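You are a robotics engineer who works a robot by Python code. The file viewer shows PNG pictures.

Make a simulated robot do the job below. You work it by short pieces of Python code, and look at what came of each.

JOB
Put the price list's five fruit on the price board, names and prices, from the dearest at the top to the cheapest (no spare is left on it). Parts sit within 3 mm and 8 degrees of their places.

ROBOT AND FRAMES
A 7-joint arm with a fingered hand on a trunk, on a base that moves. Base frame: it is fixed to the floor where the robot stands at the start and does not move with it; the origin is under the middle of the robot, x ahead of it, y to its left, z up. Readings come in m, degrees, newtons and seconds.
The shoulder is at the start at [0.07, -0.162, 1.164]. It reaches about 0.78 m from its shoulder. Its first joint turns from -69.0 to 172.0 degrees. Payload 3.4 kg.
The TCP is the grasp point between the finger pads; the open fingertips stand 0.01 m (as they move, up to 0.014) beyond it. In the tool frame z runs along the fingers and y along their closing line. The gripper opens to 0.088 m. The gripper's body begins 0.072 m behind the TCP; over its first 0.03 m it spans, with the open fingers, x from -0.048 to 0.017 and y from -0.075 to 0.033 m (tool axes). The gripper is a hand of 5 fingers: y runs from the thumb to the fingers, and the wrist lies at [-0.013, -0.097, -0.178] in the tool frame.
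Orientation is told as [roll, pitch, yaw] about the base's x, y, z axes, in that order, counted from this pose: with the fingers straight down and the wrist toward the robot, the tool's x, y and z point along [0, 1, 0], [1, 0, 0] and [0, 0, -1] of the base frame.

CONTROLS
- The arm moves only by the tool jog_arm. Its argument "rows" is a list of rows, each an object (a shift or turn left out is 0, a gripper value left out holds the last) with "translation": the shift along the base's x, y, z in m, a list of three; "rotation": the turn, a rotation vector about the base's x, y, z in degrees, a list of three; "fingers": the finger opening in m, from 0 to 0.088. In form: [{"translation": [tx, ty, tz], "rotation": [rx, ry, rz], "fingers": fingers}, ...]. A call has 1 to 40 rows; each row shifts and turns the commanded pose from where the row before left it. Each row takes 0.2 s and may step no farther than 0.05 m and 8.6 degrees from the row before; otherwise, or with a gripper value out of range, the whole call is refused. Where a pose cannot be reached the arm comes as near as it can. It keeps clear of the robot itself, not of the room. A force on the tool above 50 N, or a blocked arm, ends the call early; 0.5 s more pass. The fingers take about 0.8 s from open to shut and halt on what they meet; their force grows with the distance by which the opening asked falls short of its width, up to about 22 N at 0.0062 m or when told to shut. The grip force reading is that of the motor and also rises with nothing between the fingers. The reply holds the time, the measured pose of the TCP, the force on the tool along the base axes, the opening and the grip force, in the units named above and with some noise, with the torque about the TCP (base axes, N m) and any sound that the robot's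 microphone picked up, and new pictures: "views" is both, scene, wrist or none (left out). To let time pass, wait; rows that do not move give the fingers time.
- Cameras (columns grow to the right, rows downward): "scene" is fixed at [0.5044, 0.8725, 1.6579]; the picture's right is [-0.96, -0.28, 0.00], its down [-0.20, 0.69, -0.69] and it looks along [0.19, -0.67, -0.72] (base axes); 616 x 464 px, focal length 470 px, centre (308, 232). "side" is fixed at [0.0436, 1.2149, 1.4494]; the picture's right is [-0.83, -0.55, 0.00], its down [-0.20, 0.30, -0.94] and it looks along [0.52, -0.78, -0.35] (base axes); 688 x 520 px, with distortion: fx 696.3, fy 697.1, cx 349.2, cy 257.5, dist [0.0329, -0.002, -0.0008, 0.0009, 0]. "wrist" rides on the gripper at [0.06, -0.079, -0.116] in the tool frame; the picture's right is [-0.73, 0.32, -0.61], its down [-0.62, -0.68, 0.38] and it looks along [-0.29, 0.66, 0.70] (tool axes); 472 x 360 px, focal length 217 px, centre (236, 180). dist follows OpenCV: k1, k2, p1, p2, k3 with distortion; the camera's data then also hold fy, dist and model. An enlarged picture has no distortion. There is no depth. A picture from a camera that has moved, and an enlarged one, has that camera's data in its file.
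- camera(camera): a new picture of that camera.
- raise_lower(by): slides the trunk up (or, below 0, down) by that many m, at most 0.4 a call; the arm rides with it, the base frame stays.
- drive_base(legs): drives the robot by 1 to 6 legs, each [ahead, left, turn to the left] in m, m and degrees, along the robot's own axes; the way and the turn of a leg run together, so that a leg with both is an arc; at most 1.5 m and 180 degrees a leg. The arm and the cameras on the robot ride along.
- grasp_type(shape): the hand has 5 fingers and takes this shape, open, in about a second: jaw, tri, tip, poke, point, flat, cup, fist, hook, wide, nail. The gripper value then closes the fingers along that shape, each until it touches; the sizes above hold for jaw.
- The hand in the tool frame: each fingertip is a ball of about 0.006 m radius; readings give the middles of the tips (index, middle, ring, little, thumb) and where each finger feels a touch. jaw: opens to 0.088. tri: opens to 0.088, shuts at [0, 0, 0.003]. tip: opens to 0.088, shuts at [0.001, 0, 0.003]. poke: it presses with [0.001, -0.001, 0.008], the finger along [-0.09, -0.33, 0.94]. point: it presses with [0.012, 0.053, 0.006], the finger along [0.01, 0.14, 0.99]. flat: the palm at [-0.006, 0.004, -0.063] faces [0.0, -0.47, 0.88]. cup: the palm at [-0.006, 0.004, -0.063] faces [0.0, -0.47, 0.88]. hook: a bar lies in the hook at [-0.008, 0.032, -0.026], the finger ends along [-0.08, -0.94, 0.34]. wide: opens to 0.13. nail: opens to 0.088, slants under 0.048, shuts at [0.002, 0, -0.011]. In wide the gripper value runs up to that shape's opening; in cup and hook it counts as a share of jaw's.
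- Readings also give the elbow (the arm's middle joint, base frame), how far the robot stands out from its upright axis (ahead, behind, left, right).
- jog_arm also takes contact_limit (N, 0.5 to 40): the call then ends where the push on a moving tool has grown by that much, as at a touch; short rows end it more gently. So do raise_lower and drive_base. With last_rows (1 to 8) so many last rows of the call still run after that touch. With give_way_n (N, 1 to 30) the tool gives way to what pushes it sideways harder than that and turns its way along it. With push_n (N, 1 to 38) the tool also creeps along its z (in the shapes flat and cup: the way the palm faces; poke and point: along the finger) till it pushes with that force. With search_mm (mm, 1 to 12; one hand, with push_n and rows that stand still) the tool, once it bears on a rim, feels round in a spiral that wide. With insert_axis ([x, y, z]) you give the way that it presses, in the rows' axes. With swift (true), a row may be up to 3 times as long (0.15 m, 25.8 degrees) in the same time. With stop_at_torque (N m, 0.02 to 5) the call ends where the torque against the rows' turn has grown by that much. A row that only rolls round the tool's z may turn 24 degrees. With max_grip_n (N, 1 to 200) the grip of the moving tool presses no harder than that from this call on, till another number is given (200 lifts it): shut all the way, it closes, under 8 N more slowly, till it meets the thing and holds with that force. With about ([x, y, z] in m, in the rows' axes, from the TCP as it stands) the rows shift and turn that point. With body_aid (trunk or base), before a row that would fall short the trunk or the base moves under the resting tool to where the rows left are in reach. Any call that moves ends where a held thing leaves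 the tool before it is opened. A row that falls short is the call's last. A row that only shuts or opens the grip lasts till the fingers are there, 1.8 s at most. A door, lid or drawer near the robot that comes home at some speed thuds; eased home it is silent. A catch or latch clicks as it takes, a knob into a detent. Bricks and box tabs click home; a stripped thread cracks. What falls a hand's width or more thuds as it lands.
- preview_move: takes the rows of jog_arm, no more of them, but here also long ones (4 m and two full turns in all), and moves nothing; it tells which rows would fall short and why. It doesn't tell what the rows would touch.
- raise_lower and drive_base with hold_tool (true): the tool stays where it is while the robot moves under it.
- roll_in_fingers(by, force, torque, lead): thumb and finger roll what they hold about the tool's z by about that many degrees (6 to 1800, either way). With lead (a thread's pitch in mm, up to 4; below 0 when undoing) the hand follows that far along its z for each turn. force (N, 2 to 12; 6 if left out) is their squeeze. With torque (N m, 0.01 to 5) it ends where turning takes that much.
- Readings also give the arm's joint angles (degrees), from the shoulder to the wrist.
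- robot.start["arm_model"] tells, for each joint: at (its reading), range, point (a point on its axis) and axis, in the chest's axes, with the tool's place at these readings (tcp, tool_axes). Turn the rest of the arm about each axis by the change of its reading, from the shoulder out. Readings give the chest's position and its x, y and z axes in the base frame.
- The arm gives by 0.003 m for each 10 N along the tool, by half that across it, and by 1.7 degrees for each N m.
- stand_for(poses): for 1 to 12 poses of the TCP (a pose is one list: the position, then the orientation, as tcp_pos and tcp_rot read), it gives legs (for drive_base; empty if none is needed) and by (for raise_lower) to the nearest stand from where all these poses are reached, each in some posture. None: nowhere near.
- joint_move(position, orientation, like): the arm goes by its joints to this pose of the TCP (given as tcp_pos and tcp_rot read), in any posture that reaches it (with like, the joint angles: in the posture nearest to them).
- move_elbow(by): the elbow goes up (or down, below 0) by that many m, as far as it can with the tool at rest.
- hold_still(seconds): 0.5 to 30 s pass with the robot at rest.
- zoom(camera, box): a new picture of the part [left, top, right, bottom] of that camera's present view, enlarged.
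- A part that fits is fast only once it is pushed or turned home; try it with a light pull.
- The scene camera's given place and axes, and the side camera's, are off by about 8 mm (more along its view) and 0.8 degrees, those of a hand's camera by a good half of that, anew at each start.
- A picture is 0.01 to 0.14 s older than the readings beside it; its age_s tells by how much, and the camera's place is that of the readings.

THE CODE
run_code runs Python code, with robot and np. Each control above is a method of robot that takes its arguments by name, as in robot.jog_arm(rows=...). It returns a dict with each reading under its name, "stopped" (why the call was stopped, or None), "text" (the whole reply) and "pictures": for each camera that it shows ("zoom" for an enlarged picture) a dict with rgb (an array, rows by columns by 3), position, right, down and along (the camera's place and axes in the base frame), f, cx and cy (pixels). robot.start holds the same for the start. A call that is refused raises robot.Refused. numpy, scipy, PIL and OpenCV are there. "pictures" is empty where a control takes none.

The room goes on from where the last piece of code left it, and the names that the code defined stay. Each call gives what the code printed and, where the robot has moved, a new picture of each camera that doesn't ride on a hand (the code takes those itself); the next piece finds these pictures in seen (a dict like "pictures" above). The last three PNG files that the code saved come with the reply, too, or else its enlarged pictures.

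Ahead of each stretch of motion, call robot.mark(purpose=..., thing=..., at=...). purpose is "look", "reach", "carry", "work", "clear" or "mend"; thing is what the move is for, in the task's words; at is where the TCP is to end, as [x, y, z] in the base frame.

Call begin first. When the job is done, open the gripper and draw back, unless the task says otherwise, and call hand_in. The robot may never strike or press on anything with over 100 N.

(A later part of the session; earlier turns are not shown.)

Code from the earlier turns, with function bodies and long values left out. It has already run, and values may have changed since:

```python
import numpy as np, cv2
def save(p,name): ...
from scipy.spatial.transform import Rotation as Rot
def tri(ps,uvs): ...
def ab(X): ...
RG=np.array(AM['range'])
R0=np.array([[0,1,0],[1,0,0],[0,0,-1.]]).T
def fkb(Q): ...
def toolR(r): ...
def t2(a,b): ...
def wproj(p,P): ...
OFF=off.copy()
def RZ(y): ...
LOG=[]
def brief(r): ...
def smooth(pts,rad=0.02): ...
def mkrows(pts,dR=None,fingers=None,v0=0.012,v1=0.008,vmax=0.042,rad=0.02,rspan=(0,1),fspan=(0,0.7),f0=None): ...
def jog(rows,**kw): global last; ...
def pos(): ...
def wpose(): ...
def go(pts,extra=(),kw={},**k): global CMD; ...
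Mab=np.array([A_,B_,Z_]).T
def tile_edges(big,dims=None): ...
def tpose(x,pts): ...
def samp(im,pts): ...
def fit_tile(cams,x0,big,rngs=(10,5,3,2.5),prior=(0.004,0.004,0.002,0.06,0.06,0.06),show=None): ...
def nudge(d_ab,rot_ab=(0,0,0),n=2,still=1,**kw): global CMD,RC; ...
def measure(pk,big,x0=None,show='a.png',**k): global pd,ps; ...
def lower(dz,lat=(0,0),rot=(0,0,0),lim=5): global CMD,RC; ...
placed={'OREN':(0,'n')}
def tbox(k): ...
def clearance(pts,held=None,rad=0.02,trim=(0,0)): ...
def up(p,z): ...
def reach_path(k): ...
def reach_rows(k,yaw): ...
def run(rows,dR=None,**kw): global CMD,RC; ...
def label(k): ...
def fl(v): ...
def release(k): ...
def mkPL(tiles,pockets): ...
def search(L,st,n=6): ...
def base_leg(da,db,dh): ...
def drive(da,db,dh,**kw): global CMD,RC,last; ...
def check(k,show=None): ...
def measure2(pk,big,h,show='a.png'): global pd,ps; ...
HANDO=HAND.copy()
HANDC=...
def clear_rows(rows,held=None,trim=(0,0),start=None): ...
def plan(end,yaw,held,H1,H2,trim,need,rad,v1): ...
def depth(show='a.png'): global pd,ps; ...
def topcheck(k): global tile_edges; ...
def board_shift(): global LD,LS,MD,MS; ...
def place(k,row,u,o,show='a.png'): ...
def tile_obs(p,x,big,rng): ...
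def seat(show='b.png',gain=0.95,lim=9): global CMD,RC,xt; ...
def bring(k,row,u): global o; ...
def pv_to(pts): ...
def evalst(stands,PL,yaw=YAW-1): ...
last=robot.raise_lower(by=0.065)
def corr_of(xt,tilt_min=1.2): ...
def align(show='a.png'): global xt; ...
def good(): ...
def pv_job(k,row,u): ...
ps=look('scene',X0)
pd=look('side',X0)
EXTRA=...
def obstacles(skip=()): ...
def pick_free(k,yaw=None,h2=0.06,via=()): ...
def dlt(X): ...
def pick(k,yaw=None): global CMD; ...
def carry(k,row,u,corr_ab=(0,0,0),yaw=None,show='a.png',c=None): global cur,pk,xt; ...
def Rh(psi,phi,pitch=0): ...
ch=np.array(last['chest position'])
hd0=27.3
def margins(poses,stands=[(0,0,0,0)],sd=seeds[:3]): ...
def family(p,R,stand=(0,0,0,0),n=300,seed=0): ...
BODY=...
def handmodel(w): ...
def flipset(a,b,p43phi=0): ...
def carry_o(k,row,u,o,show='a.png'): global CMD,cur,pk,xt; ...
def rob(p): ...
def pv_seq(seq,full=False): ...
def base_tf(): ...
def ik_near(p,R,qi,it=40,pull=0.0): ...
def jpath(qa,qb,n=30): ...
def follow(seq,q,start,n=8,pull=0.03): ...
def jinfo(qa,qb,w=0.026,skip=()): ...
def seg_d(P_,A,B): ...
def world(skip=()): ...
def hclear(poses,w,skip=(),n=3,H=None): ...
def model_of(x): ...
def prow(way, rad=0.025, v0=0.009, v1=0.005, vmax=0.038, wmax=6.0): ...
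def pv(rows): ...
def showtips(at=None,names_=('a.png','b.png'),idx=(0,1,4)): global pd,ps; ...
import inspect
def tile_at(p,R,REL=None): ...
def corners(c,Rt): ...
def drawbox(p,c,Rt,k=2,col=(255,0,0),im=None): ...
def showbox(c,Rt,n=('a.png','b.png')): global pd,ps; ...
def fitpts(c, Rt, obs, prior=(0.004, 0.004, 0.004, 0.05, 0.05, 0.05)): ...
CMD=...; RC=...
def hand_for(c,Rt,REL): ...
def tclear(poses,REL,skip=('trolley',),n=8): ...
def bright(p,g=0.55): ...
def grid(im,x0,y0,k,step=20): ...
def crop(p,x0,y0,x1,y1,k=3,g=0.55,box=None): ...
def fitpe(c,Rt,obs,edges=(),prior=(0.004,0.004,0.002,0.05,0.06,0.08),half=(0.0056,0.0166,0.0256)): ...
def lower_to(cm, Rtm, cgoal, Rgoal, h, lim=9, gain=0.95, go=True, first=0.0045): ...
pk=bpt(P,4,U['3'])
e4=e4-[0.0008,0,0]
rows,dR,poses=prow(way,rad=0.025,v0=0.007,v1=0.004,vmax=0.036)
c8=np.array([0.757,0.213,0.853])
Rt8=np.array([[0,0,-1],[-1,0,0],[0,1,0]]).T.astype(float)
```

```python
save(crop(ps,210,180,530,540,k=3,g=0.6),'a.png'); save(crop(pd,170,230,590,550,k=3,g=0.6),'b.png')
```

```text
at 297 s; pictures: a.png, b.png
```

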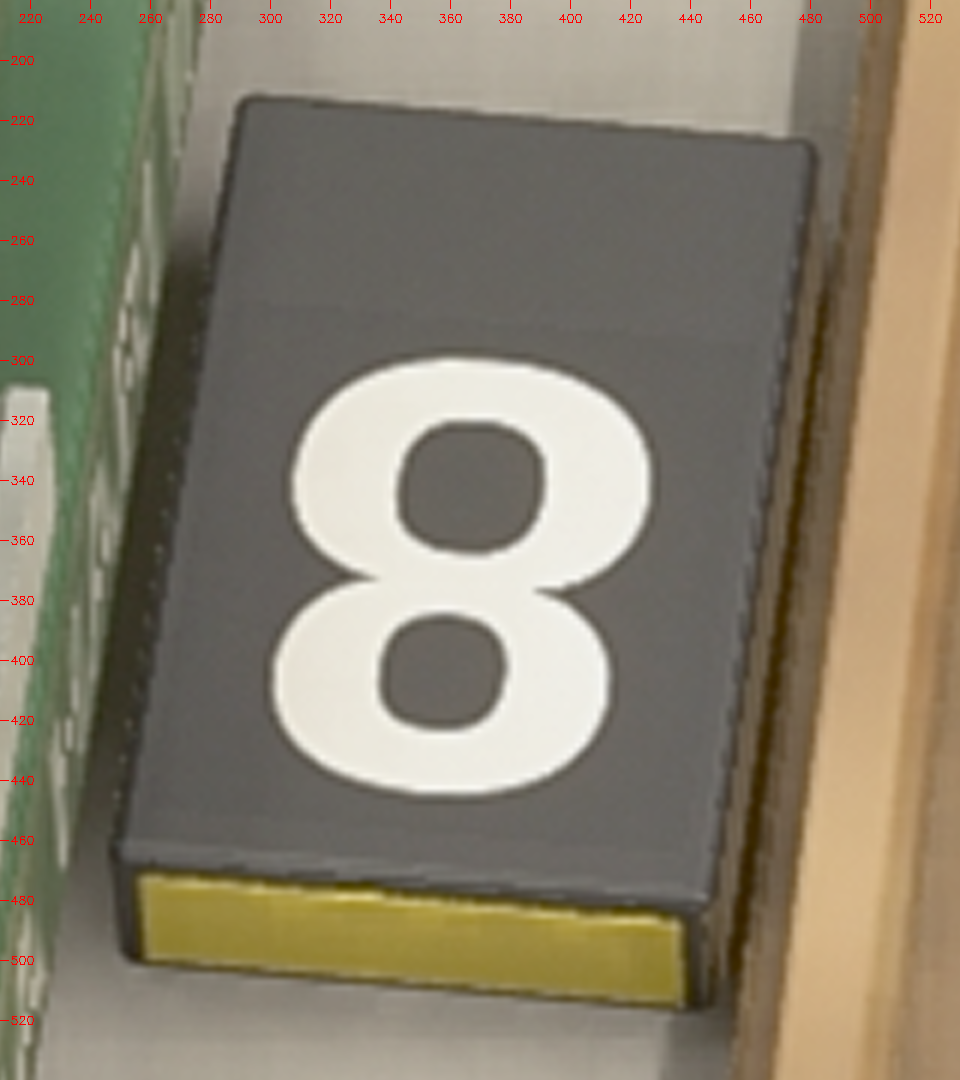

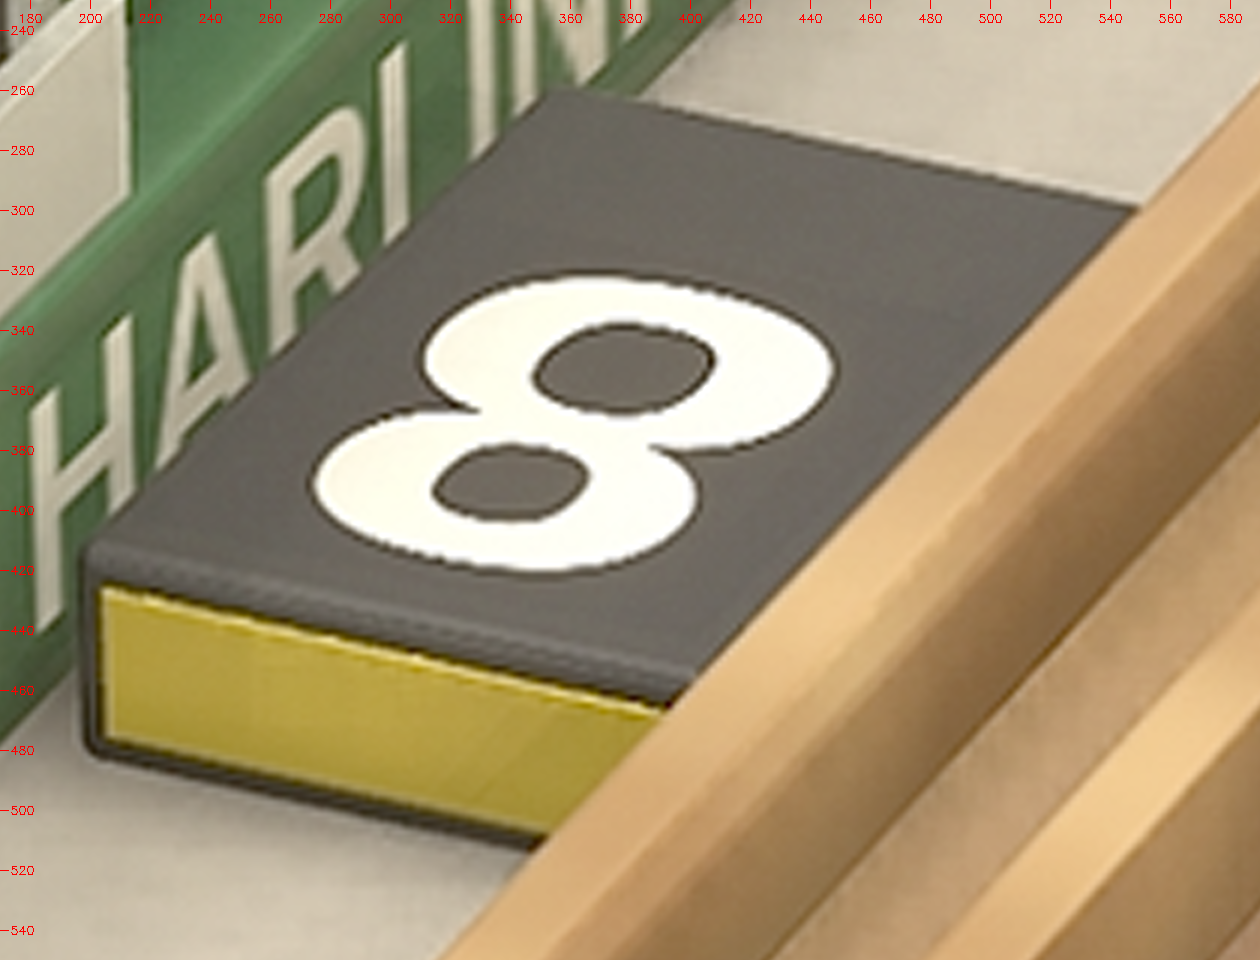

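```python
obs=[(ps,(-1,-1,-1),(291,213)),(ps,(-1,1,-1),(480,228.5)),(ps,(-1,-1,1),(249,464)),(ps,(-1,1,1),(446,480)),(ps,(1,-1,1),(253,499)),(ps,(1,1,1),(446,515)),(pd,(-1,-1,-1),(354,259)),(pd,(-1,-1,1),(199,414)),(pd,(1,-1,1),(200,480))]
c8,Rt8=fitpe(c8,Rt8,obs,prior=(0.006,0.006,0.006,0.05,0.05,0.05)); print(c8.round(4),Rt8.round(3))
def Rb(psi,lean,tilt=0):   # yaw psi, then lean about b (lean>0: hand leans toward the robot), then tilt about a
    return Mab@Rot.from_euler('x',tilt,degrees=True).as_matrix()@Rot.from_euler('y',-lean,degrees=True).as_matrix()@Rot.from_euler('z',psi,degrees=True).as_matrix()@R0
print((Mab.T@Rb(-90,30)).round(2)); print((Mab.T@Rb(90,30)).round(2))
def best_margin(p,R,stand=(0,0,0,0),n=200):
    Q,el,wr=family(p,R,stand,n)
    if not len(Q): return None
    m=np.minimum(Q-RG[:,0],RG[:,1]-Q).min(1); i=m.argmax(); return round(m[i],1),Q[i].round(0),el[i].round(2)
for psi in (-90,90):
    for lean in (-10,0,20,40,60,80):
        p=(0.758,0.215,0.856) if lean<30 else (0.6667,0.25,0.877)
        print(psi,lean,best_margin(p,Rb(psi,lean)))
```

```text
res [-0.6 -1.3  1.  -1.1 -0.1 -1.   1.  -0.3 -1.1  0.7  1.5  1.3 -0.1  0.8 -0.8 -0.8 -0.8  1. ] shift [-0.8  4.6 -1.3] [ 0.5 -0.5 -0.2] sd [0.1 0.3 0.3] [0.3 0.6 0.2]
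[0.7562 0.2176 0.8517] [[ 0.009 -1.     0.004]
 [ 0.009  0.004  1.   ]
 [-1.    -0.009  0.009]]
[[ 0.87  0.    0.5 ]
 [ 0.   -1.   -0.  ]
 [ 0.5   0.   -0.87]]
[[-0.87  0.    0.5 ]
 [ 0.    1.   -0.  ]
 [-0.5   0.   -0.87]]
-90 -10 (np.float64(1.1), array([  93.,   13., -146.,   70.,  -72.,   78.,  -30.]), array([0.66, 0.17, 1.22]))
-90 0 (np.float64(4.5), array([  94.,   16., -142.,   80.,  -84.,   76.,  -14.]), array([0.66, 0.15, 1.22]))
-90 20 (np.float64(3.2), array([  94.,   16., -144.,   94., -104.,   77.,   16.]), array([0.66, 0.15, 1.23]))
-90 40 None
-90 60 (np.float64(5.5), array([-14., -18., -18., 110., -83., -74., 142.]), array([0.28, 0.22, 0.94]))
-90 80 (np.float64(8.3), array([-16., -15., -18.,  99.,  79.,  68.,  -7.]), array([0.27, 0.21, 0.93]))
90 -10 (np.float64(32.9), array([  78.,   48., -113.,   72.,  -41.,   48.,  105.]), array([ 0.62, -0.01,  1.17]))
90 0 (np.float64(41.9), array([  74.,   54., -104.,   83.,  122.,  -39.,  -68.]), array([ 0.6 , -0.03,  1.16]))
90 20 (np.float64(44.3), array([ 58.,  61., -87., 100.,  81., -27., -47.]), array([ 0.56, -0.07,  1.13]))
90 40 (np.float64(14.2), array([ 14.,  59., -51., 130.,  15., -41., -14.]), array([ 0.47, -0.09,  1.06]))
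90 60 (np.float64(15.5), array([-17.,  38., -21., 128.,   4., -31., -46.]), array([ 0.35, -0.05,  0.98]))
90 80 (np.float64(24.4), array([-25.,  24., -14., 120.,  -4.,  -6., -65.]), array([ 0.29, -0.01,  0.96]))
at 297 s; pictures: none, as the robot has not moved
```

```python
EXTRA['flat8']=(c8-[0.017,0.026,0.006],c8+[0.017,0.026,0.006])
def Rz_(d): return Mab@Rot.from_euler('z',d,degrees=True).as_matrix()@Mab.T
pn=model_of(CMD); up=((pn[0],pn[1],pn[2]+0.06),RC)
G1=np.array([0.7555,c8[1],0.857]); RG1=Rb(90,25)
for nm,seq in dict(
  direct=[up,((0.80,0.17,1.12),Rb(30,10)),((0.73,0.215,1.0),Rb(75,25)),((0.745,G1[1],0.93),RG1),(tuple(G1),RG1)],
  viaright=[up,((0.80,0.14,1.12),Rh(10,30)),((0.73,0.2,1.02),Rh(45,40)),((0.745,G1[1],0.94),RG1),(tuple(G1),RG1)],
  viaright2=[up,((0.80,0.14,1.12),Rh(0,35)),((0.72,0.2,1.02),Rh(30,35)),((0.73,0.21,0.98),Rb(70,35)),((0.745,G1[1],0.93),RG1),(tuple(G1),RG1)],
  ).items():
    print(nm,pv_seq(seq,True)[:700]); print()
# continuation in my own model, flipped wrist branch
q=np.array([58,61,-87,100,81,-27,-47.])
for d in range(0,-100,-15):
    p=(0.70,0.2,0.875); qq,e=ik_near(p,Rz_(d)@RG1,q,it=80,pull=0.1); print('g1 yaw',90+d,qq.round(0),round(e,4)); q=qq
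q=np.array([74,54,-104,83,122,-39,-68.])
for d in range(0,100,15):
    p=(0.70,0.2,0.875); qq,e=ik_near(p,Rz_(d)@Rb(90,-15),q,it=80,pull=0.1); print('g2 yaw',90+d,qq.round(0),round(e,4)); q=qq
q=np.array([74,54,-104,83,122,-39,-68.])
for L in range(-15,95,10):
    p=(0.68,0.23,0.92); qq,e=ik_near(p,Rb(90,L),q,it=80,pull=0.1); print('lean',L,qq.round(0),round(e,4)); q=qq
```

```text
direct every row is in reach
fingertips at the last pose, as now bent (base frame): [[0.685, 0.365, 0.855], [0.697, 0.369, 0.862], [0.687, 0.352, 0.92], [0.695, 0.353, 0.928], [0.694, 0.347, 0.859]]

viaright would fall short: row 3, 4, 5 (row 3: joint 6, 7 at its end (1 is at the shoulder); short by 0.009 m and 3.0 degrees; another posture of the arm reaches the last pose; with body_aid the robot looks for a place from which the rows are in reach)
fingertips at the last pose, as now bent (base frame): [[0.685, 0.365, 0.855], [0.697, 0.369, 0.862], [0.687, 0.352, 0.92], [0.695, 0.353, 0.928], [0.694, 0.347, 0.859]]

viaright2 every row is in reach
fingertips at the last pose, as now bent (base frame): [[0.685, 0.365, 0.855], [0.697, 0.368, 0.862], [0.687, 0.352, 0.92], [0.695, 0.353, 0.928], [0.694, 0.346, 0.859]]

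g1 yaw 90 [ 52.  72. -85. 119.  53. -26. -23.] 0.0
g1 yaw 75 [ 42.  70. -75. 124.  29. -38.   7.] 0.0
g1 yaw 60 [ 37.  65. -70. 127.  17. -53.  25.] 0.0
g1 yaw 45 [ 37.  60. -71. 128.  11. -69.  39.] 0.0
g1 yaw 30 [ 61.  55. -98. 128.  12. -81.  64.] 0.0066
g1 yaw 15 [  96.   34. -143.  125.   29.  -81.  107.] 0.0
g1 yaw 0 [  99.   25. -146.  120.   44.  -81.  120.] 0.0
g2 yaw 90 [  76.   58. -105.   88.  128.  -50.  -62.] 0.0
g2 yaw 105 [  77.   53. -106.   82.  130.  -61.  -75.] 0.0
g2 yaw 120 [  82.   46. -115.   76.  135.  -68.  -89.] 0.0
g2 yaw 135 [  88.   38. -128.   71.  142.  -72. -104.] 0.0
g2 yaw 150 [  91.   32. -135.   69.  143.  -76. -115.] 0.0
g2 yaw 165 [  92.   26. -139.   69.  141.  -79. -125.] 0.0
g2 yaw 180 [  94.   22. -142.   71.  136.  -81. -133.] 0.0
lean -15 [  83.   59. -108.  100.  124.  -48.  -50.] 0.0
lean -5 [  86.   63. -110.  108.  111.  -39.  -44.] 0.0
lean 5 [  88.   65. -114.  116.   93.  -32.  -33.] 0.0
lean 15 [  86.   68. -114.  123.   68.  -29.  -17.] 0.0
lean 25 [  79.   70. -109.  129.   42.  -30.   -2.] 0.0
lean 35 [  69.   71. -104.  133.   18.  -34.   10.] 0.0
lean 45 [  60.   72. -100.  135.   -4.  -39.   18.] 0.0
lean 55 [ 51.  71. -98. 136. -23. -44.  23.] 0.0
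lean 65 [ 44.  69. -97. 134. -41. -49.  27.] 0.0
lean 75 [ 38.  66. -96. 130. -56. -54.  29.] 0.0
lean 85 [ 33.  63. -95. 125. -70. -58.  31.] 0.0
at 297 s; pictures: scene, side
```

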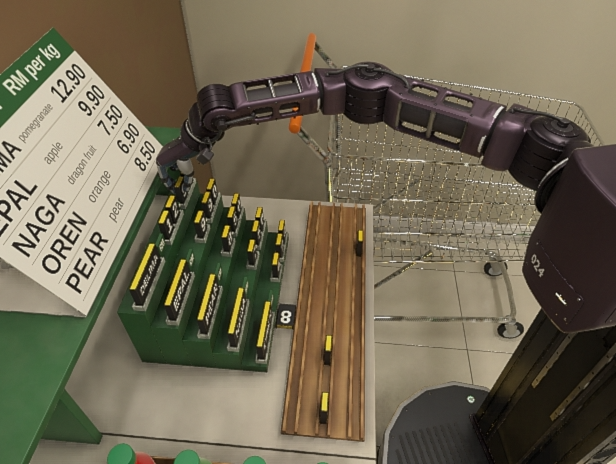

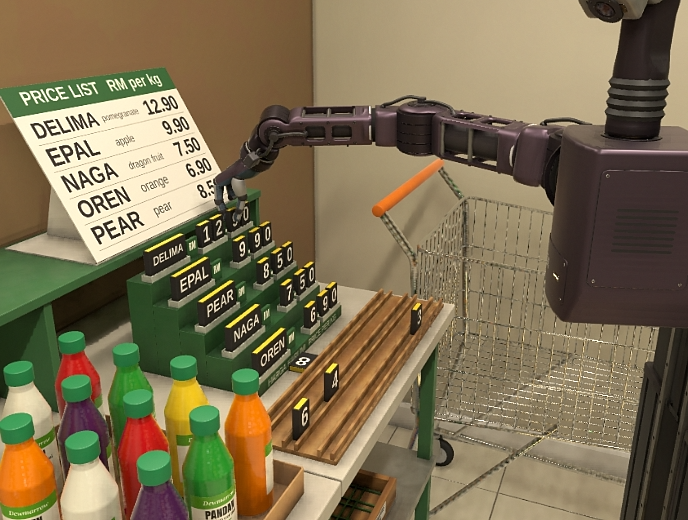

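```python
pre=[up,((0.80,0.17,1.12),Rb(30,10)),((0.73,0.215,1.0),Rb(75,25)),((0.745,G1[1],0.93),RG1),(tuple(G1),RG1),((0.74,G1[1],0.92),RG1)]
def seq2(d,b=0.2,L0=-15):
    Ra=Rz_(-d)@RG1; Rb2=Rz_(90-d)@Rb(90,L0); Rf=Rb(90,90+L0)
    return [((0.694,b,0.91),Ra),((0.694,b,0.870),Ra),((0.694,b,0.91),Ra),((0.70,b,0.91),Rb2),((0.70,b,0.869),Rb2),((0.70,b,0.92),Rb2),((0.68,0.225,0.95),Rb(90,30)),((0.6667,0.235,0.93),Rf),((0.6667,0.235,0.888),Rf),((0.6667,0.235,0.95),Rf)]
for d in (40,45,50,60,75,90):
    for b in (0.2,0.14):
        print(d,b,pv_seq(pre+seq2(d,b))[:330])
```

```text
40 0.2 would fall short: row 8, 10, 11, 12, 13, 14, 15, 16 (row 8: joint 5, 7 at its end (1 is at the shoulder); short by 0.018 m and 0.0 degrees; another posture of the arm reaches the last pose; with body_aid the robot looks for a place from which the rows are in reach)
40 0.14 would fall short: row 10, 11, 12, 13, 14, 15, 16 (row 10: joint 3, 7 at its end (1 is at the shoulder); short by 0.005 m and 72.0 degrees; another posture of the arm reaches the last pose; with body_aid the robot looks for a place from which the rows are in reach)
45 0.2 would fall short: row 8, 10, 11, 12, 13, 14, 15, 16 (row 8: joint 5 at its end (1 is at the shoulder); short by 0.037 m and 0.0 degrees; another posture of the arm reaches the last pose; with body_aid the robot looks for a place from which the rows are in reach)
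45 0.14 would fall short: row 10, 11, 12, 13, 14, 15, 16 (row 10: joint 3, 7 at its end (1 is at the shoulder); short by 0.005 m and 67.0 degrees; another posture of the arm reaches the last pose; with body_aid the robot looks for a place from which the rows are in reach)
50 0.2 would fall short: row 8, 10, 11, 12, 13, 14, 15, 16 (row 8: joint 5 at its end (1 is at the shoulder); short by 0.039 m and 0.0 degrees; another posture of the arm reaches the last pose; with body_aid the robot looks for a place from which the rows are in reach)
50 0.14 would fall short: row 8, 10, 11, 12, 13, 14, 15, 16 (row 8: joint 5, 7 at its end (1 is at the shoulder); short by 0.021 m and 0.0 degrees; another posture of the arm reaches the last pose; with body_aid the robot looks for a place from which the rows are in reach)
60 0.2 would fall short: row 10, 11, 12, 13, 14, 15, 16 (row 10: joint 3, 7 at its end (1 is at the shoulder); short by 0.005 m and 48.0 degrees; another posture of the arm reaches the last pose; with body_aid the robot looks for a place from which the rows are in reach)
60 0.14 would fall short: row 8, 10, 11, 12, 13, 14, 15, 16 (row 8: joint 5 at its end (1 is at the shoulder); short by 0.042 m and 1.0 degrees; another posture of the arm reaches the last pose; with body_aid the robot looks for a place from which the rows are in reach)
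75 0.2 would fall short: row 10, 11, 12, 13, 14, 15, 16 (row 10: joint 3, 7 at its end (1 is at the shoulder); short by 0.003 m and 39.0 degrees; another posture of the arm reaches the last pose; with body_aid the robot looks for a place from which the rows are in reach)
75 0.14 would fall short: row 10, 11, 12, 13, 14, 15, 16 (row 10: joint 3, 7 at its end (1 is at the shoulder); short by 0.004 m and 46.0 degrees; another posture of the arm reaches the last pose; with body_aid the robot looks for a place from which the rows are in reach)
90 0.2 would fall short: row 10, 11, 12, 13, 14, 15, 16 (row 10: joint 3, 7 at its end (1 is at the shoulder); short by 0.002 m and 29.0 degrees; another posture of the arm reaches the last pose; with body_aid the robot looks for a place from which the rows are in reach)
90 0.14 would fall short: row 7, 8, 9, 10, 11, 12, 13, 14, 15, 16 (row 7: joint 3, 6 at its end (1 is at the shoulder); short by 0.009 m and 8.0 degrees; another posture of the arm reaches the last pose; with body_aid the robot looks for a place from which the rows are in reach)
at 297 s; pictures: scene, side
```

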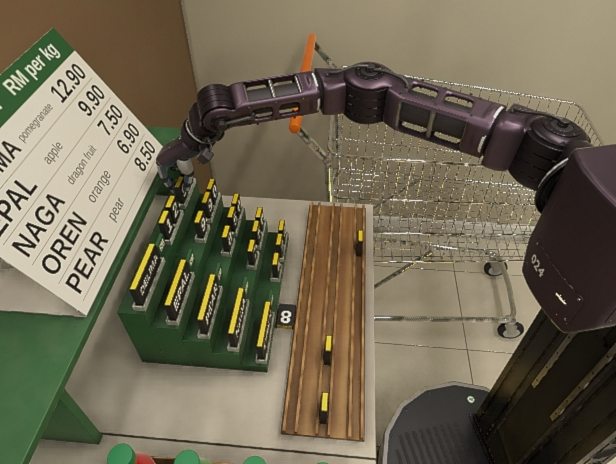

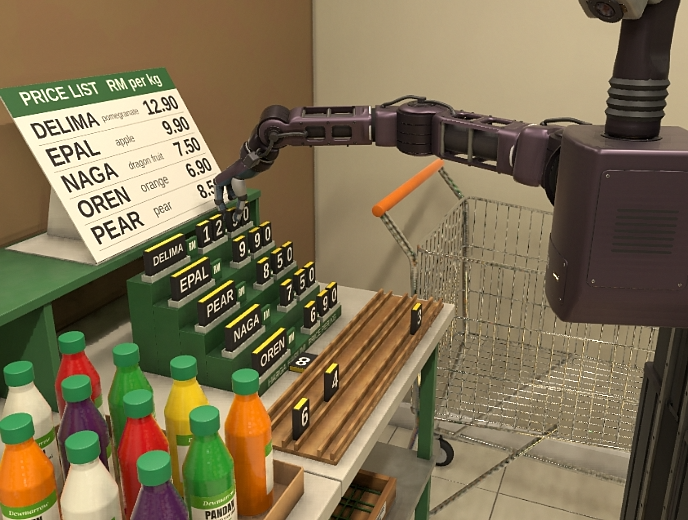

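```python
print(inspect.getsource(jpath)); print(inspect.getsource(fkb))
qn=np.array(last['joint angles'])
A=((0.76,0.15,1.13),Rh(0,0))
qA,e=ik_near(*up,qn); qA,e=ik_near(*A,qA); print(qA.round(0),e)
for B in [((0.72,0.217,1.0),RG1),((0.73,0.217,0.96),RG1),((0.72,0.217,1.05),RG1)]:
    qB,e=ik_near(*B,np.array([58,61,-87,100,81,-27,-47.]),it=80,pull=0.05); print(B[0],qB.round(0),e)
    J=jpath(qA,qB); 
    print(type(J),len(J))
```

```text
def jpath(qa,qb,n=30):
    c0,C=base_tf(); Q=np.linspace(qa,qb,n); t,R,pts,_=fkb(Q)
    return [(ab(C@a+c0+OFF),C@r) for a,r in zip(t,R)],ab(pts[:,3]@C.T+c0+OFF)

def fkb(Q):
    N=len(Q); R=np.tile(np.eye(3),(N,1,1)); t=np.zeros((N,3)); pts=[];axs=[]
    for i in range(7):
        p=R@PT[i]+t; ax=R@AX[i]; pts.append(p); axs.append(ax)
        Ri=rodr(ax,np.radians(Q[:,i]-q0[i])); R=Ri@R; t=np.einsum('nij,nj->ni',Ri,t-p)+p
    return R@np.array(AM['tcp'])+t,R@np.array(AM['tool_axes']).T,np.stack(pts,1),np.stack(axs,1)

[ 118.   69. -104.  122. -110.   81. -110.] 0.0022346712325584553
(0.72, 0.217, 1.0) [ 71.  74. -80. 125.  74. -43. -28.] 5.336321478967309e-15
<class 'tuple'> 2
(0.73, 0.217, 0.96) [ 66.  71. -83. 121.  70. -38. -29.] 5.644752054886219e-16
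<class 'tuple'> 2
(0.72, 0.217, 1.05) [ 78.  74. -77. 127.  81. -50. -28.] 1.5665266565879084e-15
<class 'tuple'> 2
at 297 s; pictures: none, as the robot has not moved
```

```python
def follow(seq,q,n=8):
    pa,Ra=model_of(CMD),RC
    from scipy.spatial.transform import Slerp
    for p,R in seq:
        S=Slerp([0,1],Rot.from_matrix([Ra,R]))
        for s in np.linspace(0,1,n+1)[1:]: q,e=ik_near(np.array(pa)*(1-s)+np.array(p)*s,S(s).as_matrix(),q,it=10)
        pa,Ra=p,R
    return q,e
for A in [((0.93,0.08,1.14),RC),((0.86,0.11,1.13),Rh(10,10)),((0.80,0.14,1.12),Rh(20,15)),((0.78,0.16,1.10),Rh(30,20))]:
    qA,e=follow([up,A],qn); print('A',A[0],qA.round(0),round(e,4),pv_seq([up,A]))
    for B in [((0.72,0.217,0.98),RG1),((0.72,0.217,1.04),RG1)]:
        qB,e=ik_near(*B,np.array([58,61,-87,100,81,-27,-47.]),it=80,pull=0.05)
        J,el=jpath(qA,qB,40); Pj=np.array([p for p,_ in J]); d=Pj-Pj[0]; u=d[-1]/np.linalg.norm(d[-1]); dev=np.linalg.norm(d-np.outer(d@u,u),axis=1).max()
        print('   B',B[0],qB.round(0),'dev',dev.round(3),'min z',Pj[:,2].min().round(3),hclear(J,0.03,skip=('trolley',),n=3))
        if B[0][2]<1: print(Pj[::5].round(2).tolist())
```

```text
A (0.93, 0.08, 1.14) [ 106.   55.  -97.   71. -104.   68. -144.] 0.0 every row is in reach
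   B (0.72, 0.217, 0.98) [ 68.  73. -81. 124.  70. -40. -27.] dev 0.208 min z 0.98 [(63.0, 'M8', 1, 2), (64.4, 'F6', 1, 3), (64.9, 'NAGA', 0, 36)]
[[0.93, 0.08, 1.14], [0.9, 0.19, 1.13], [0.87, 0.26, 1.16], [0.86, 0.29, 1.2], [0.87, 0.28, 1.22], [0.88, 0.26, 1.19], [0.87, 0.23, 1.12], [0.8, 0.22, 1.03]]
   B (0.72, 0.217, 1.04) [ 76.  74. -78. 127.  80. -48. -28.] dev 0.228 min z 1.04 [(67.8, 'M8', 1, 2), (68.2, 'M0', 1, 1), (71.1, 'F6', 1, 3)]
A (0.86, 0.11, 1.13) [ 104.   68.  -93.   91.  -96.   63. -146.] 0.0 every row is in reach
   B (0.72, 0.217, 0.98) [ 68.  73. -81. 124.  70. -40. -27.] dev 0.199 min z 0.98 [(71.9, 'NAGA', 0, 36), (73.2, 'OREN', 0, 38), (81.4, 'PEAR', 0, 34)]
[[0.86, 0.11, 1.13], [0.82, 0.2, 1.14], [0.8, 0.26, 1.18], [0.8, 0.28, 1.22], [0.83, 0.27, 1.23], [0.85, 0.25, 1.2], [0.85, 0.23, 1.12], [0.79, 0.22, 1.03]]
   B (0.72, 0.217, 1.04) [ 76.  74. -78. 127.  80. -48. -28.] dev 0.223 min z 1.04 [(99.8, 'M8', 4, 0), (100.9, 'F9', 1, 0), (101.8, 'M0', 4, 0)]
A (0.8, 0.14, 1.12) [ 102.   75.  -92.  104.  -89.   60. -148.] 0.0 every row is in reach
   B (0.72, 0.217, 0.98) [ 68.  73. -81. 124.  70. -40. -27.] dev 0.183 min z 0.98 [(74.5, 'OREN', 0, 38), (76.5, 'NAGA', 0, 36), (87.5, 'RM1', 2, 36)]
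[[0.8, 0.14, 1.12], [0.76, 0.22, 1.14], [0.75, 0.27, 1.19], [0.76, 0.28, 1.23], [0.8, 0.27, 1.23], [0.83, 0.25, 1.19], [0.83, 0.23, 1.12], [0.79, 0.22, 1.03]]
   B (0.72, 0.217, 1.04) [ 76.  74. -78. 127.  80. -48. -28.] dev 0.212 min z 1.04 [(119.0, 'NAGA', 0, 37), (122.1, 'PEAR', 0, 35), (125.6, 'OREN', 1, 39)]
A (0.78, 0.16, 1.1) [  97.   75.  -90.  104.  -79.   55. -161.] 0.0 every row is in reach
   B (0.72, 0.217, 0.98) [ 68.  73. -81. 124.  70. -40. -27.] dev 0.16 min z 0.98 [(74.1, 'OREN', 1, 38), (74.6, 'NAGA', 0, 35), (86.0, 'RM1', 2, 36)]
[[0.78, 0.16, 1.1], [0.75, 0.23, 1.14], [0.75, 0.27, 1.19], [0.77, 0.28, 1.22], [0.8, 0.26, 1.22], [0.83, 0.24, 1.18], [0.83, 0.23, 1.11], [0.78, 0.22, 1.03]]
   B (0.72, 0.217, 1.04) [ 76.  74. -78. 127.  80. -48. -28.] dev 0.197 min z 1.04 [(118.0, 'NAGA', 0, 36), (120.2, 'PEAR', 0, 34), (123.7, 'F3', 1, 0)]
at 297 s; pictures: scene, side
```

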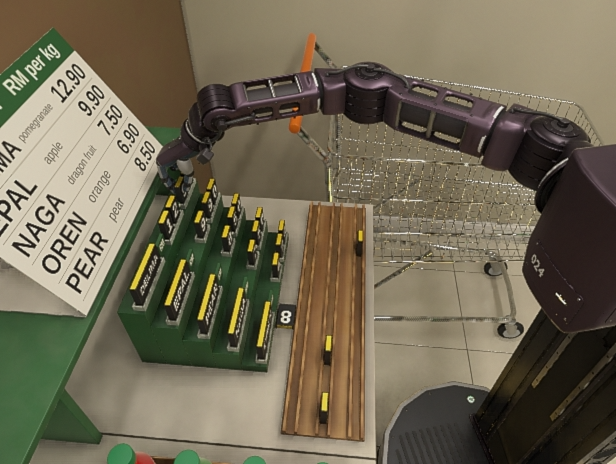

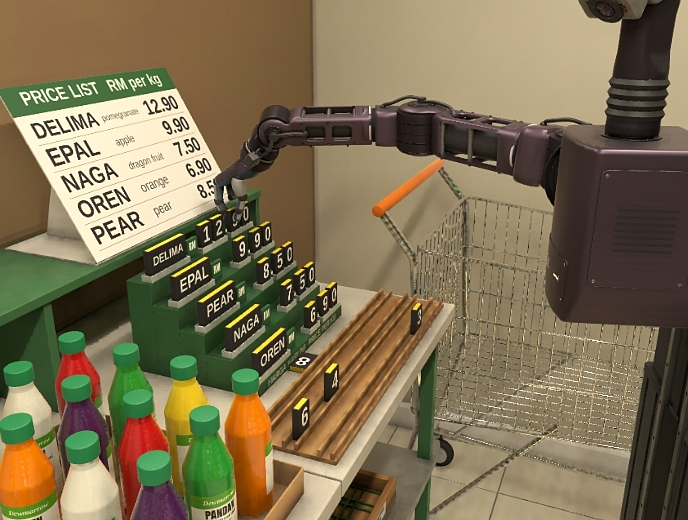

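```python
A=((0.78,0.16,1.10),Rh(30,20)); pn=model_of(CMD)
way=[((pn[0]-0.001,pn[1],pn[2]+0.065),RC),A]
rows,dR,poses=prow(way,rad=0.025,v0=0.006,v1=0.012,vmax=0.042); rows[0]['fingers']=0.020; rows[5]['fingers']=0.03
t=pv(rows); print(len(rows),t,hclear(poses,0.020,skip=('trolley',),n=4)); assert t.startswith('every')
robot.mark(purpose='clear',thing=label('M0'),at=fl(rob(A[0]))); jog([dict(fingers=0.0165)])
r=run(rows,dR); cur=None
for k in ('M0','F0','M8'): print(k,topcheck(k))
qA=np.array(last['joint angles'])
B=((0.72,0.2176,0.99),RG1); qB,e=ik_near(*B,np.array([58,61,-87,100,81,-27,-47.]),it=80,pull=0.05)
J,el=jpath(qA,qB,40); Pj=np.array([p for p,_ in J]); d=Pj-Pj[0]; u=d[-1]/np.linalg.norm(d[-1]); print(qA,qB.round(0),np.linalg.norm(d-np.outer(d@u,u),axis=1).max(),hclear(J,0.03,skip=('trolley',),n=3))
```

```text
11 every row is in reach [(3.1, 'M0', 1, 11), (9.2, 'F0', 29, 0), (13.8, 'shelf', 7, 0), (16.2, 'rim4', 1, 0)]
t 298.8 ab [0.9713 0.0635 1.0532] rot [-0.3, 0.0, 9.0] F [-1.1, 0.2, -1.0] Tq [-0.03, -0.04, 0.02] w 0.0181 g 0.0 q [  94   48  -97   52 -102   54 -152] stop None
t 301.6 ab [0.7712 0.1561 1.1078] rot [19.6, 0.1, 41.1] F [-0.3, 0.0, 0.6] Tq [-0.01, -0.02, 0.02] w 0.0295 g 0.1 q [  98   75  -91  105  -80   56 -159] stop None
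   meas-cmd mm [-0.  -0.5  3.7] tips [[0.0069, 0.0213, 0.003], [-0.0077, 0.0204, 0.0029], [-0.0002, -0.0222, 0.0018]]
M0 [-0.5 -0.3 -0.1 -0.  60. ]
F0 [-0.5 -0.3 -0.  -0.1 60. ]
M8 [ 0.5 -0.3 -0.2 -0.4 60. ]
[  98.1   75.2  -90.6  104.7  -79.8   55.9 -159.1] [ 70.  73. -81. 125.  72. -42. -27.] 0.1654507799466894 [(82.2, 'NAGA', 0, 36), (82.3, 'OREN', 1, 39), (92.8, 'PEAR', 0, 33)]
at 302 s; pictures: scene, side, 682_zoom.png, 683_zoom.png, 684_zoom.png
```

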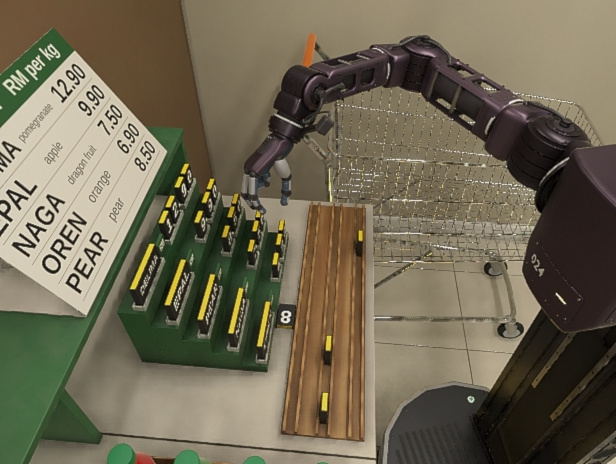

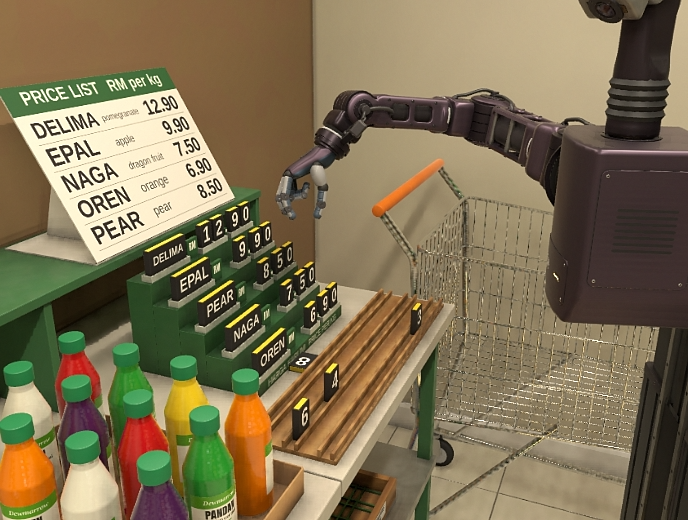

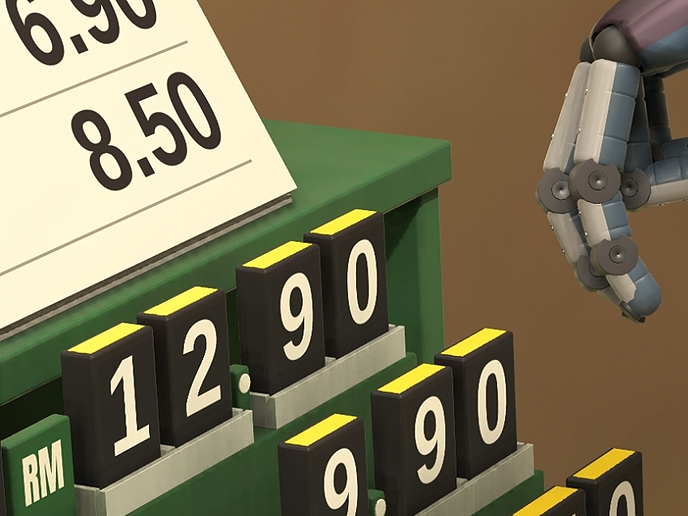

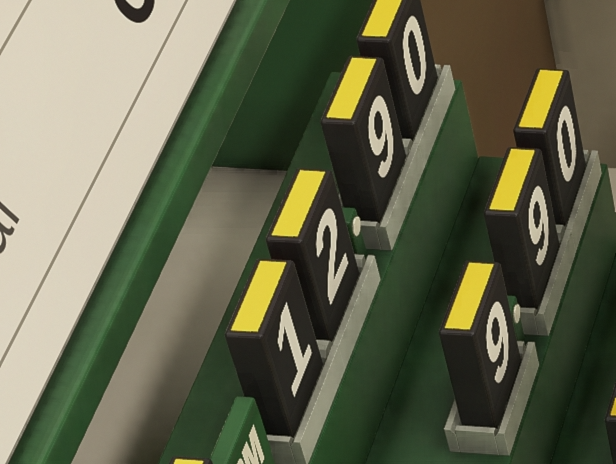

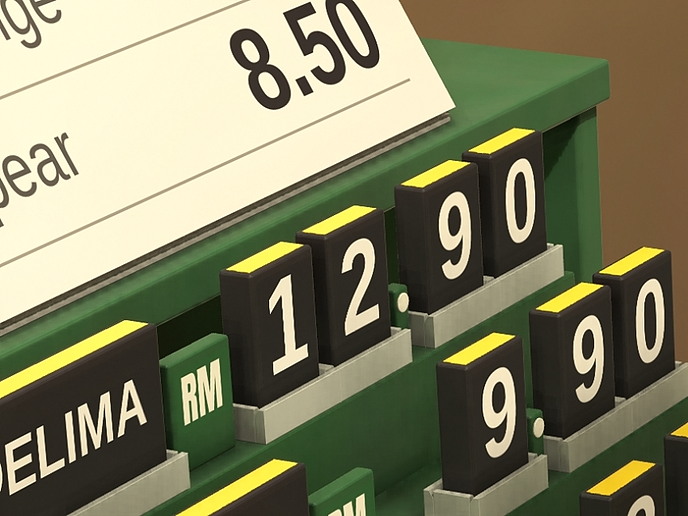

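```python
rpy=Rot.from_matrix(B[1]@R0.T).as_euler('xyz',degrees=True); print(rpy, np.abs(toolR({'tcp_rot':rpy})-B[1]).max())
robot.mark(purpose='mend',thing='spare digit 8 that fell between rack and board: pick it up',at=fl(rob(G1)))
last=robot.joint_move(position=fl(rob(B[0])),orientation=fl(rpy),like=fl(qB)); LOG.append(last); print(brief(last))
CMD=rob(B[0]); RC=B[1].copy(); print('meas-cmd',(ab(pos()-CMD)*1000).round(1),np.degrees(Rot.from_matrix(toolR(last)@RC.T).as_rotvec()).round(2))
if not last['stopped']:
    last=robot.grasp_type(shape='tip'); LOG.append(last); print(last['text'])
    tp=showtips(idx=(0,1,2,3,4))
```

```text
[-25.      -0.     101.3462] 3.885780586188048e-16
t 304.9 ab [0.7098 0.2137 0.9946] rot [-24.8, 0.1, 101.4] F [-0.6, -0.2, 0.5] Tq [-0.02, -0.01, -0.02] w 0.0295 g 0.0 q [ 69  73 -80 126  72 -42 -26] stop None
meas-cmd [-1.7 -0.8  0.5] [-0.14  0.18  0.05]
t: 305.8
tcp_pos: [0.6548, 0.3491, 0.9955]
tcp_rot: [-25.1, -0.1, 101.4]
ft_force: [0.3, -0.3, 0.2]
torque: [-0.02, 0.0, -0.01]
gripper_width: 0.0851
grip_force: 0.0
shape: tip
fingertips: [[0.0001, 0.0468, 0.003], [-0.0077, -0.0028, -0.0365], [-0.0214, -0.0058, -0.0468], [-0.0308, -0.0074, -0.0521], [-0.0002, -0.0497, 0.0007]]
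joint angles: [68.8, 73.1, -79.6, 125.6, 71.5, -42.4, -26.6]
elbow: [0.5362, -0.0061, 1.1882]
trunk travel left (down, up): [-0.714, 0.226]
robot x, y, heading: [0.1684, 0.3046, 27.2]
stands out: [0.482, 0.261, 0.261, 0.518]
chest position: [0.1707, 0.3074, 1.2255]
chest axes: [[0.8884, 0.4591, -0.0003], [-0.4591, 0.8884, 0.002], [0.0012, -0.0016, 1.0]]
at 306 s; pictures: scene, side, a.png, b.png
```

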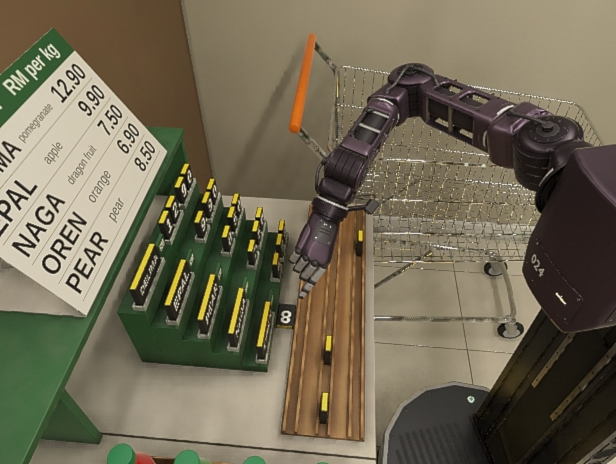

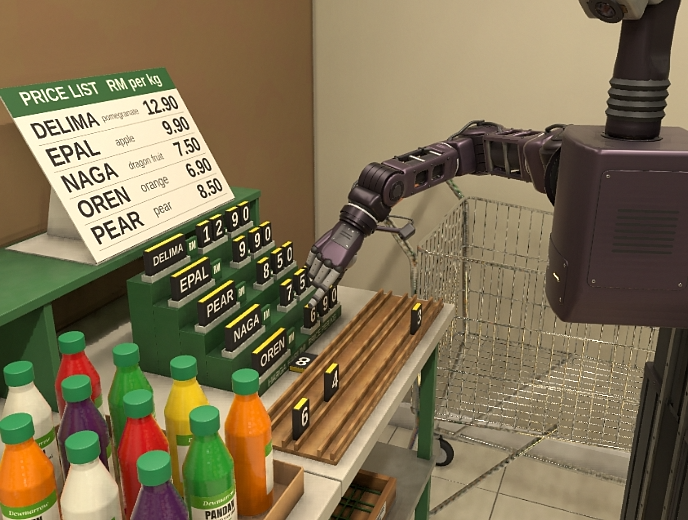

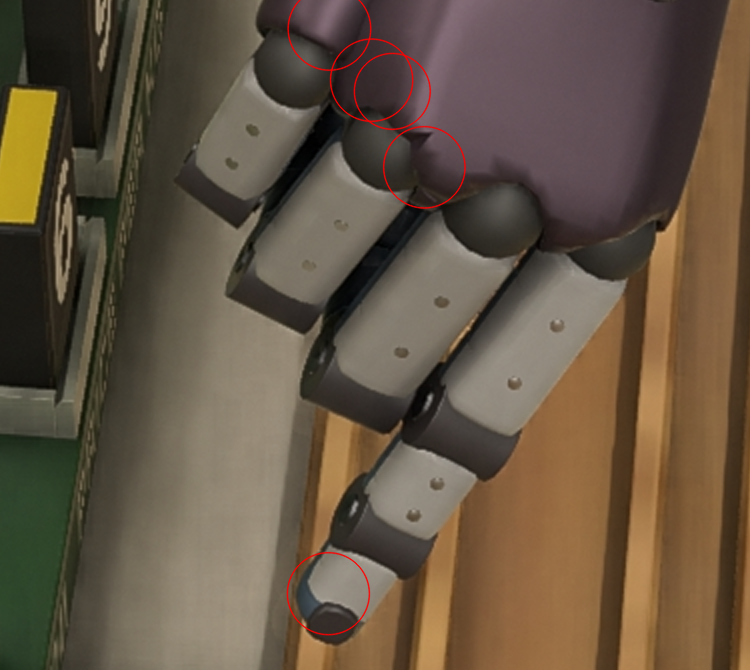

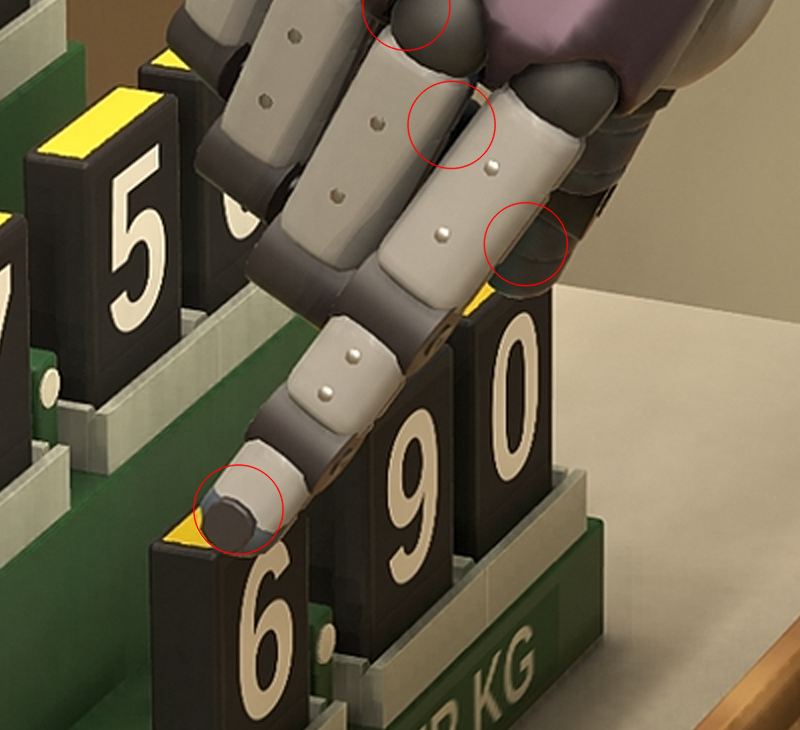

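```python
def tri2(us,ud):
    X=tri([ps,pd],[(np.array(us)+[250,130])/2,(np.array(ud)+[300,150])/2]); return X
Xp=pos()+OFF; Xp=Xp+dlt(Xp)
for nm,us,ud in [('little',(177,178),(168,25)),('ring',(226,290),(196,165)),('middle',(301,392),(246,272)),('nail',(333,624),(230,523))]:
    X=tri2(us,ud); X=X[0] if isinstance(X,tuple) else X; print(nm,(ab(X-Xp)*1000).round(1),((toolR(last).T@(X-Xp))*1000).round(1))
pre=[((0.745,G1[1],0.93),RG1),(tuple(G1),RG1),((0.74,G1[1],0.92),RG1)]
for d in (45,50,60,75,90):
    for b in (0.2,):
        print(d,b,pv_seq(pre+seq2(d,b))[:330])
```

```text
little [25.4 16.1 52.6] [-45.3  16.2 -36.8]
ring [18.2 22.5 35.6] [-31.6  22.5 -24.5]
middle [ 6.4 32.1 25.4] [-16.6  32.1 -20.2]
nail [-0.2 52.5 -2.1] [ 1.  52.5  1.9]
45 0.2 every row is in reach
50 0.2 every row is in reach
60 0.2 every row is in reach
75 0.2 every row is in reach
90 0.2 every row is in reach
at 306 s; pictures: scene, side
```

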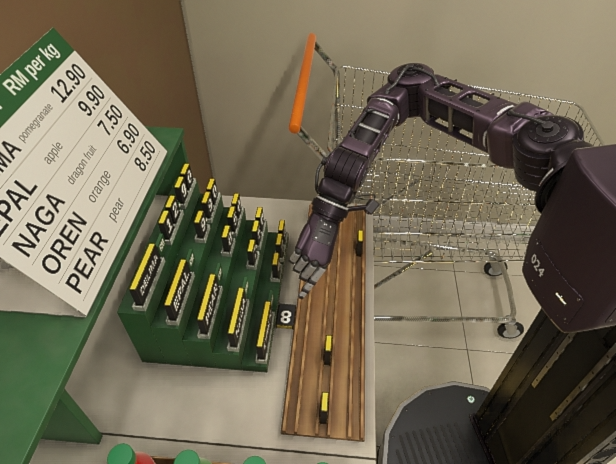

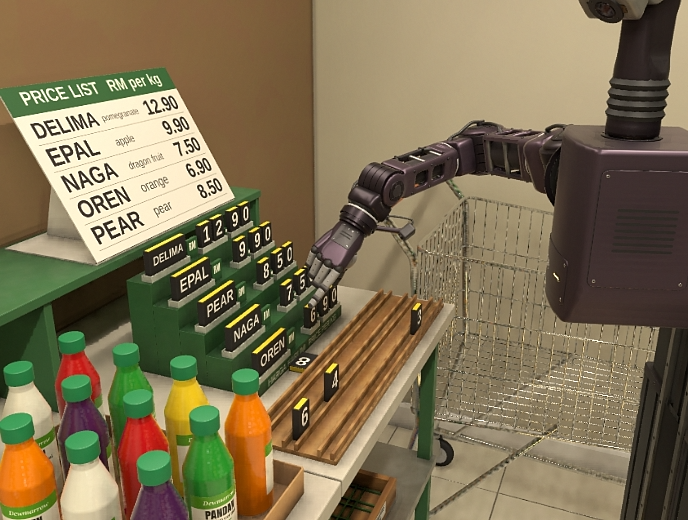

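```python
RG1=Rb(90,33); G1=np.array([0.755,0.2186,0.8565])
way=[((0.748,G1[1],0.925),RG1),((0.7545,G1[1],0.885),RG1),((0.7548,G1[1],0.870),RG1)]
rows,dR,poses=prow(way,rad=0.015,v0=0.01,v1=0.005,vmax=0.03); rows[0]['fingers']=0.066
t=pv(rows); print(len(rows),t,hclear(poses,0.066,skip=('trolley',),n=6)); assert t.startswith('every')
r=run(rows+[dict(translation=[0,0,0])],dR)
tp=showtips(at=Mab@(c8+[0,0,0.02]),idx=(0,4)); print(ab(tp).round(4)); print(model_of(pos()))
```

```text
7 every row is in reach [(7.6, 'step0', 1, 150), (8.6, 'rim0', 1, 150), (9.3, 'flat8', 0, 150), (9.5, 'rail2+1', 3, 150), (9.9, 'rack', 0, 150), (10.7, 'table', 0, 150)]
t 308.3 ab [0.7462 0.2161 0.8737] rot [-33.0, -0.2, 101.6] F [0.1, -1.1, 0.2] Tq [0.0, 0.02, -0.02] w 0.0683 g 0.1 q [ 51  64 -82 109  44 -23 -22] stop None
   meas-cmd mm [-0.1  0.7 -0.4] tips [[-0.0001, 0.0385, 0.0043], [-0.0074, -0.0029, -0.0396], [0.0004, -0.0399, 0.0032]]
[[0.7569 0.2578 0.8662]
 [0.7393 0.2162 0.9068]
 [0.7472 0.2133 0.9205]
 [0.7522 0.2117 0.93  ]
 [0.7563 0.1794 0.8666]]
[0.7547 0.2193 0.8696]
at 308 s; pictures: scene, side, a.png, b.png
```

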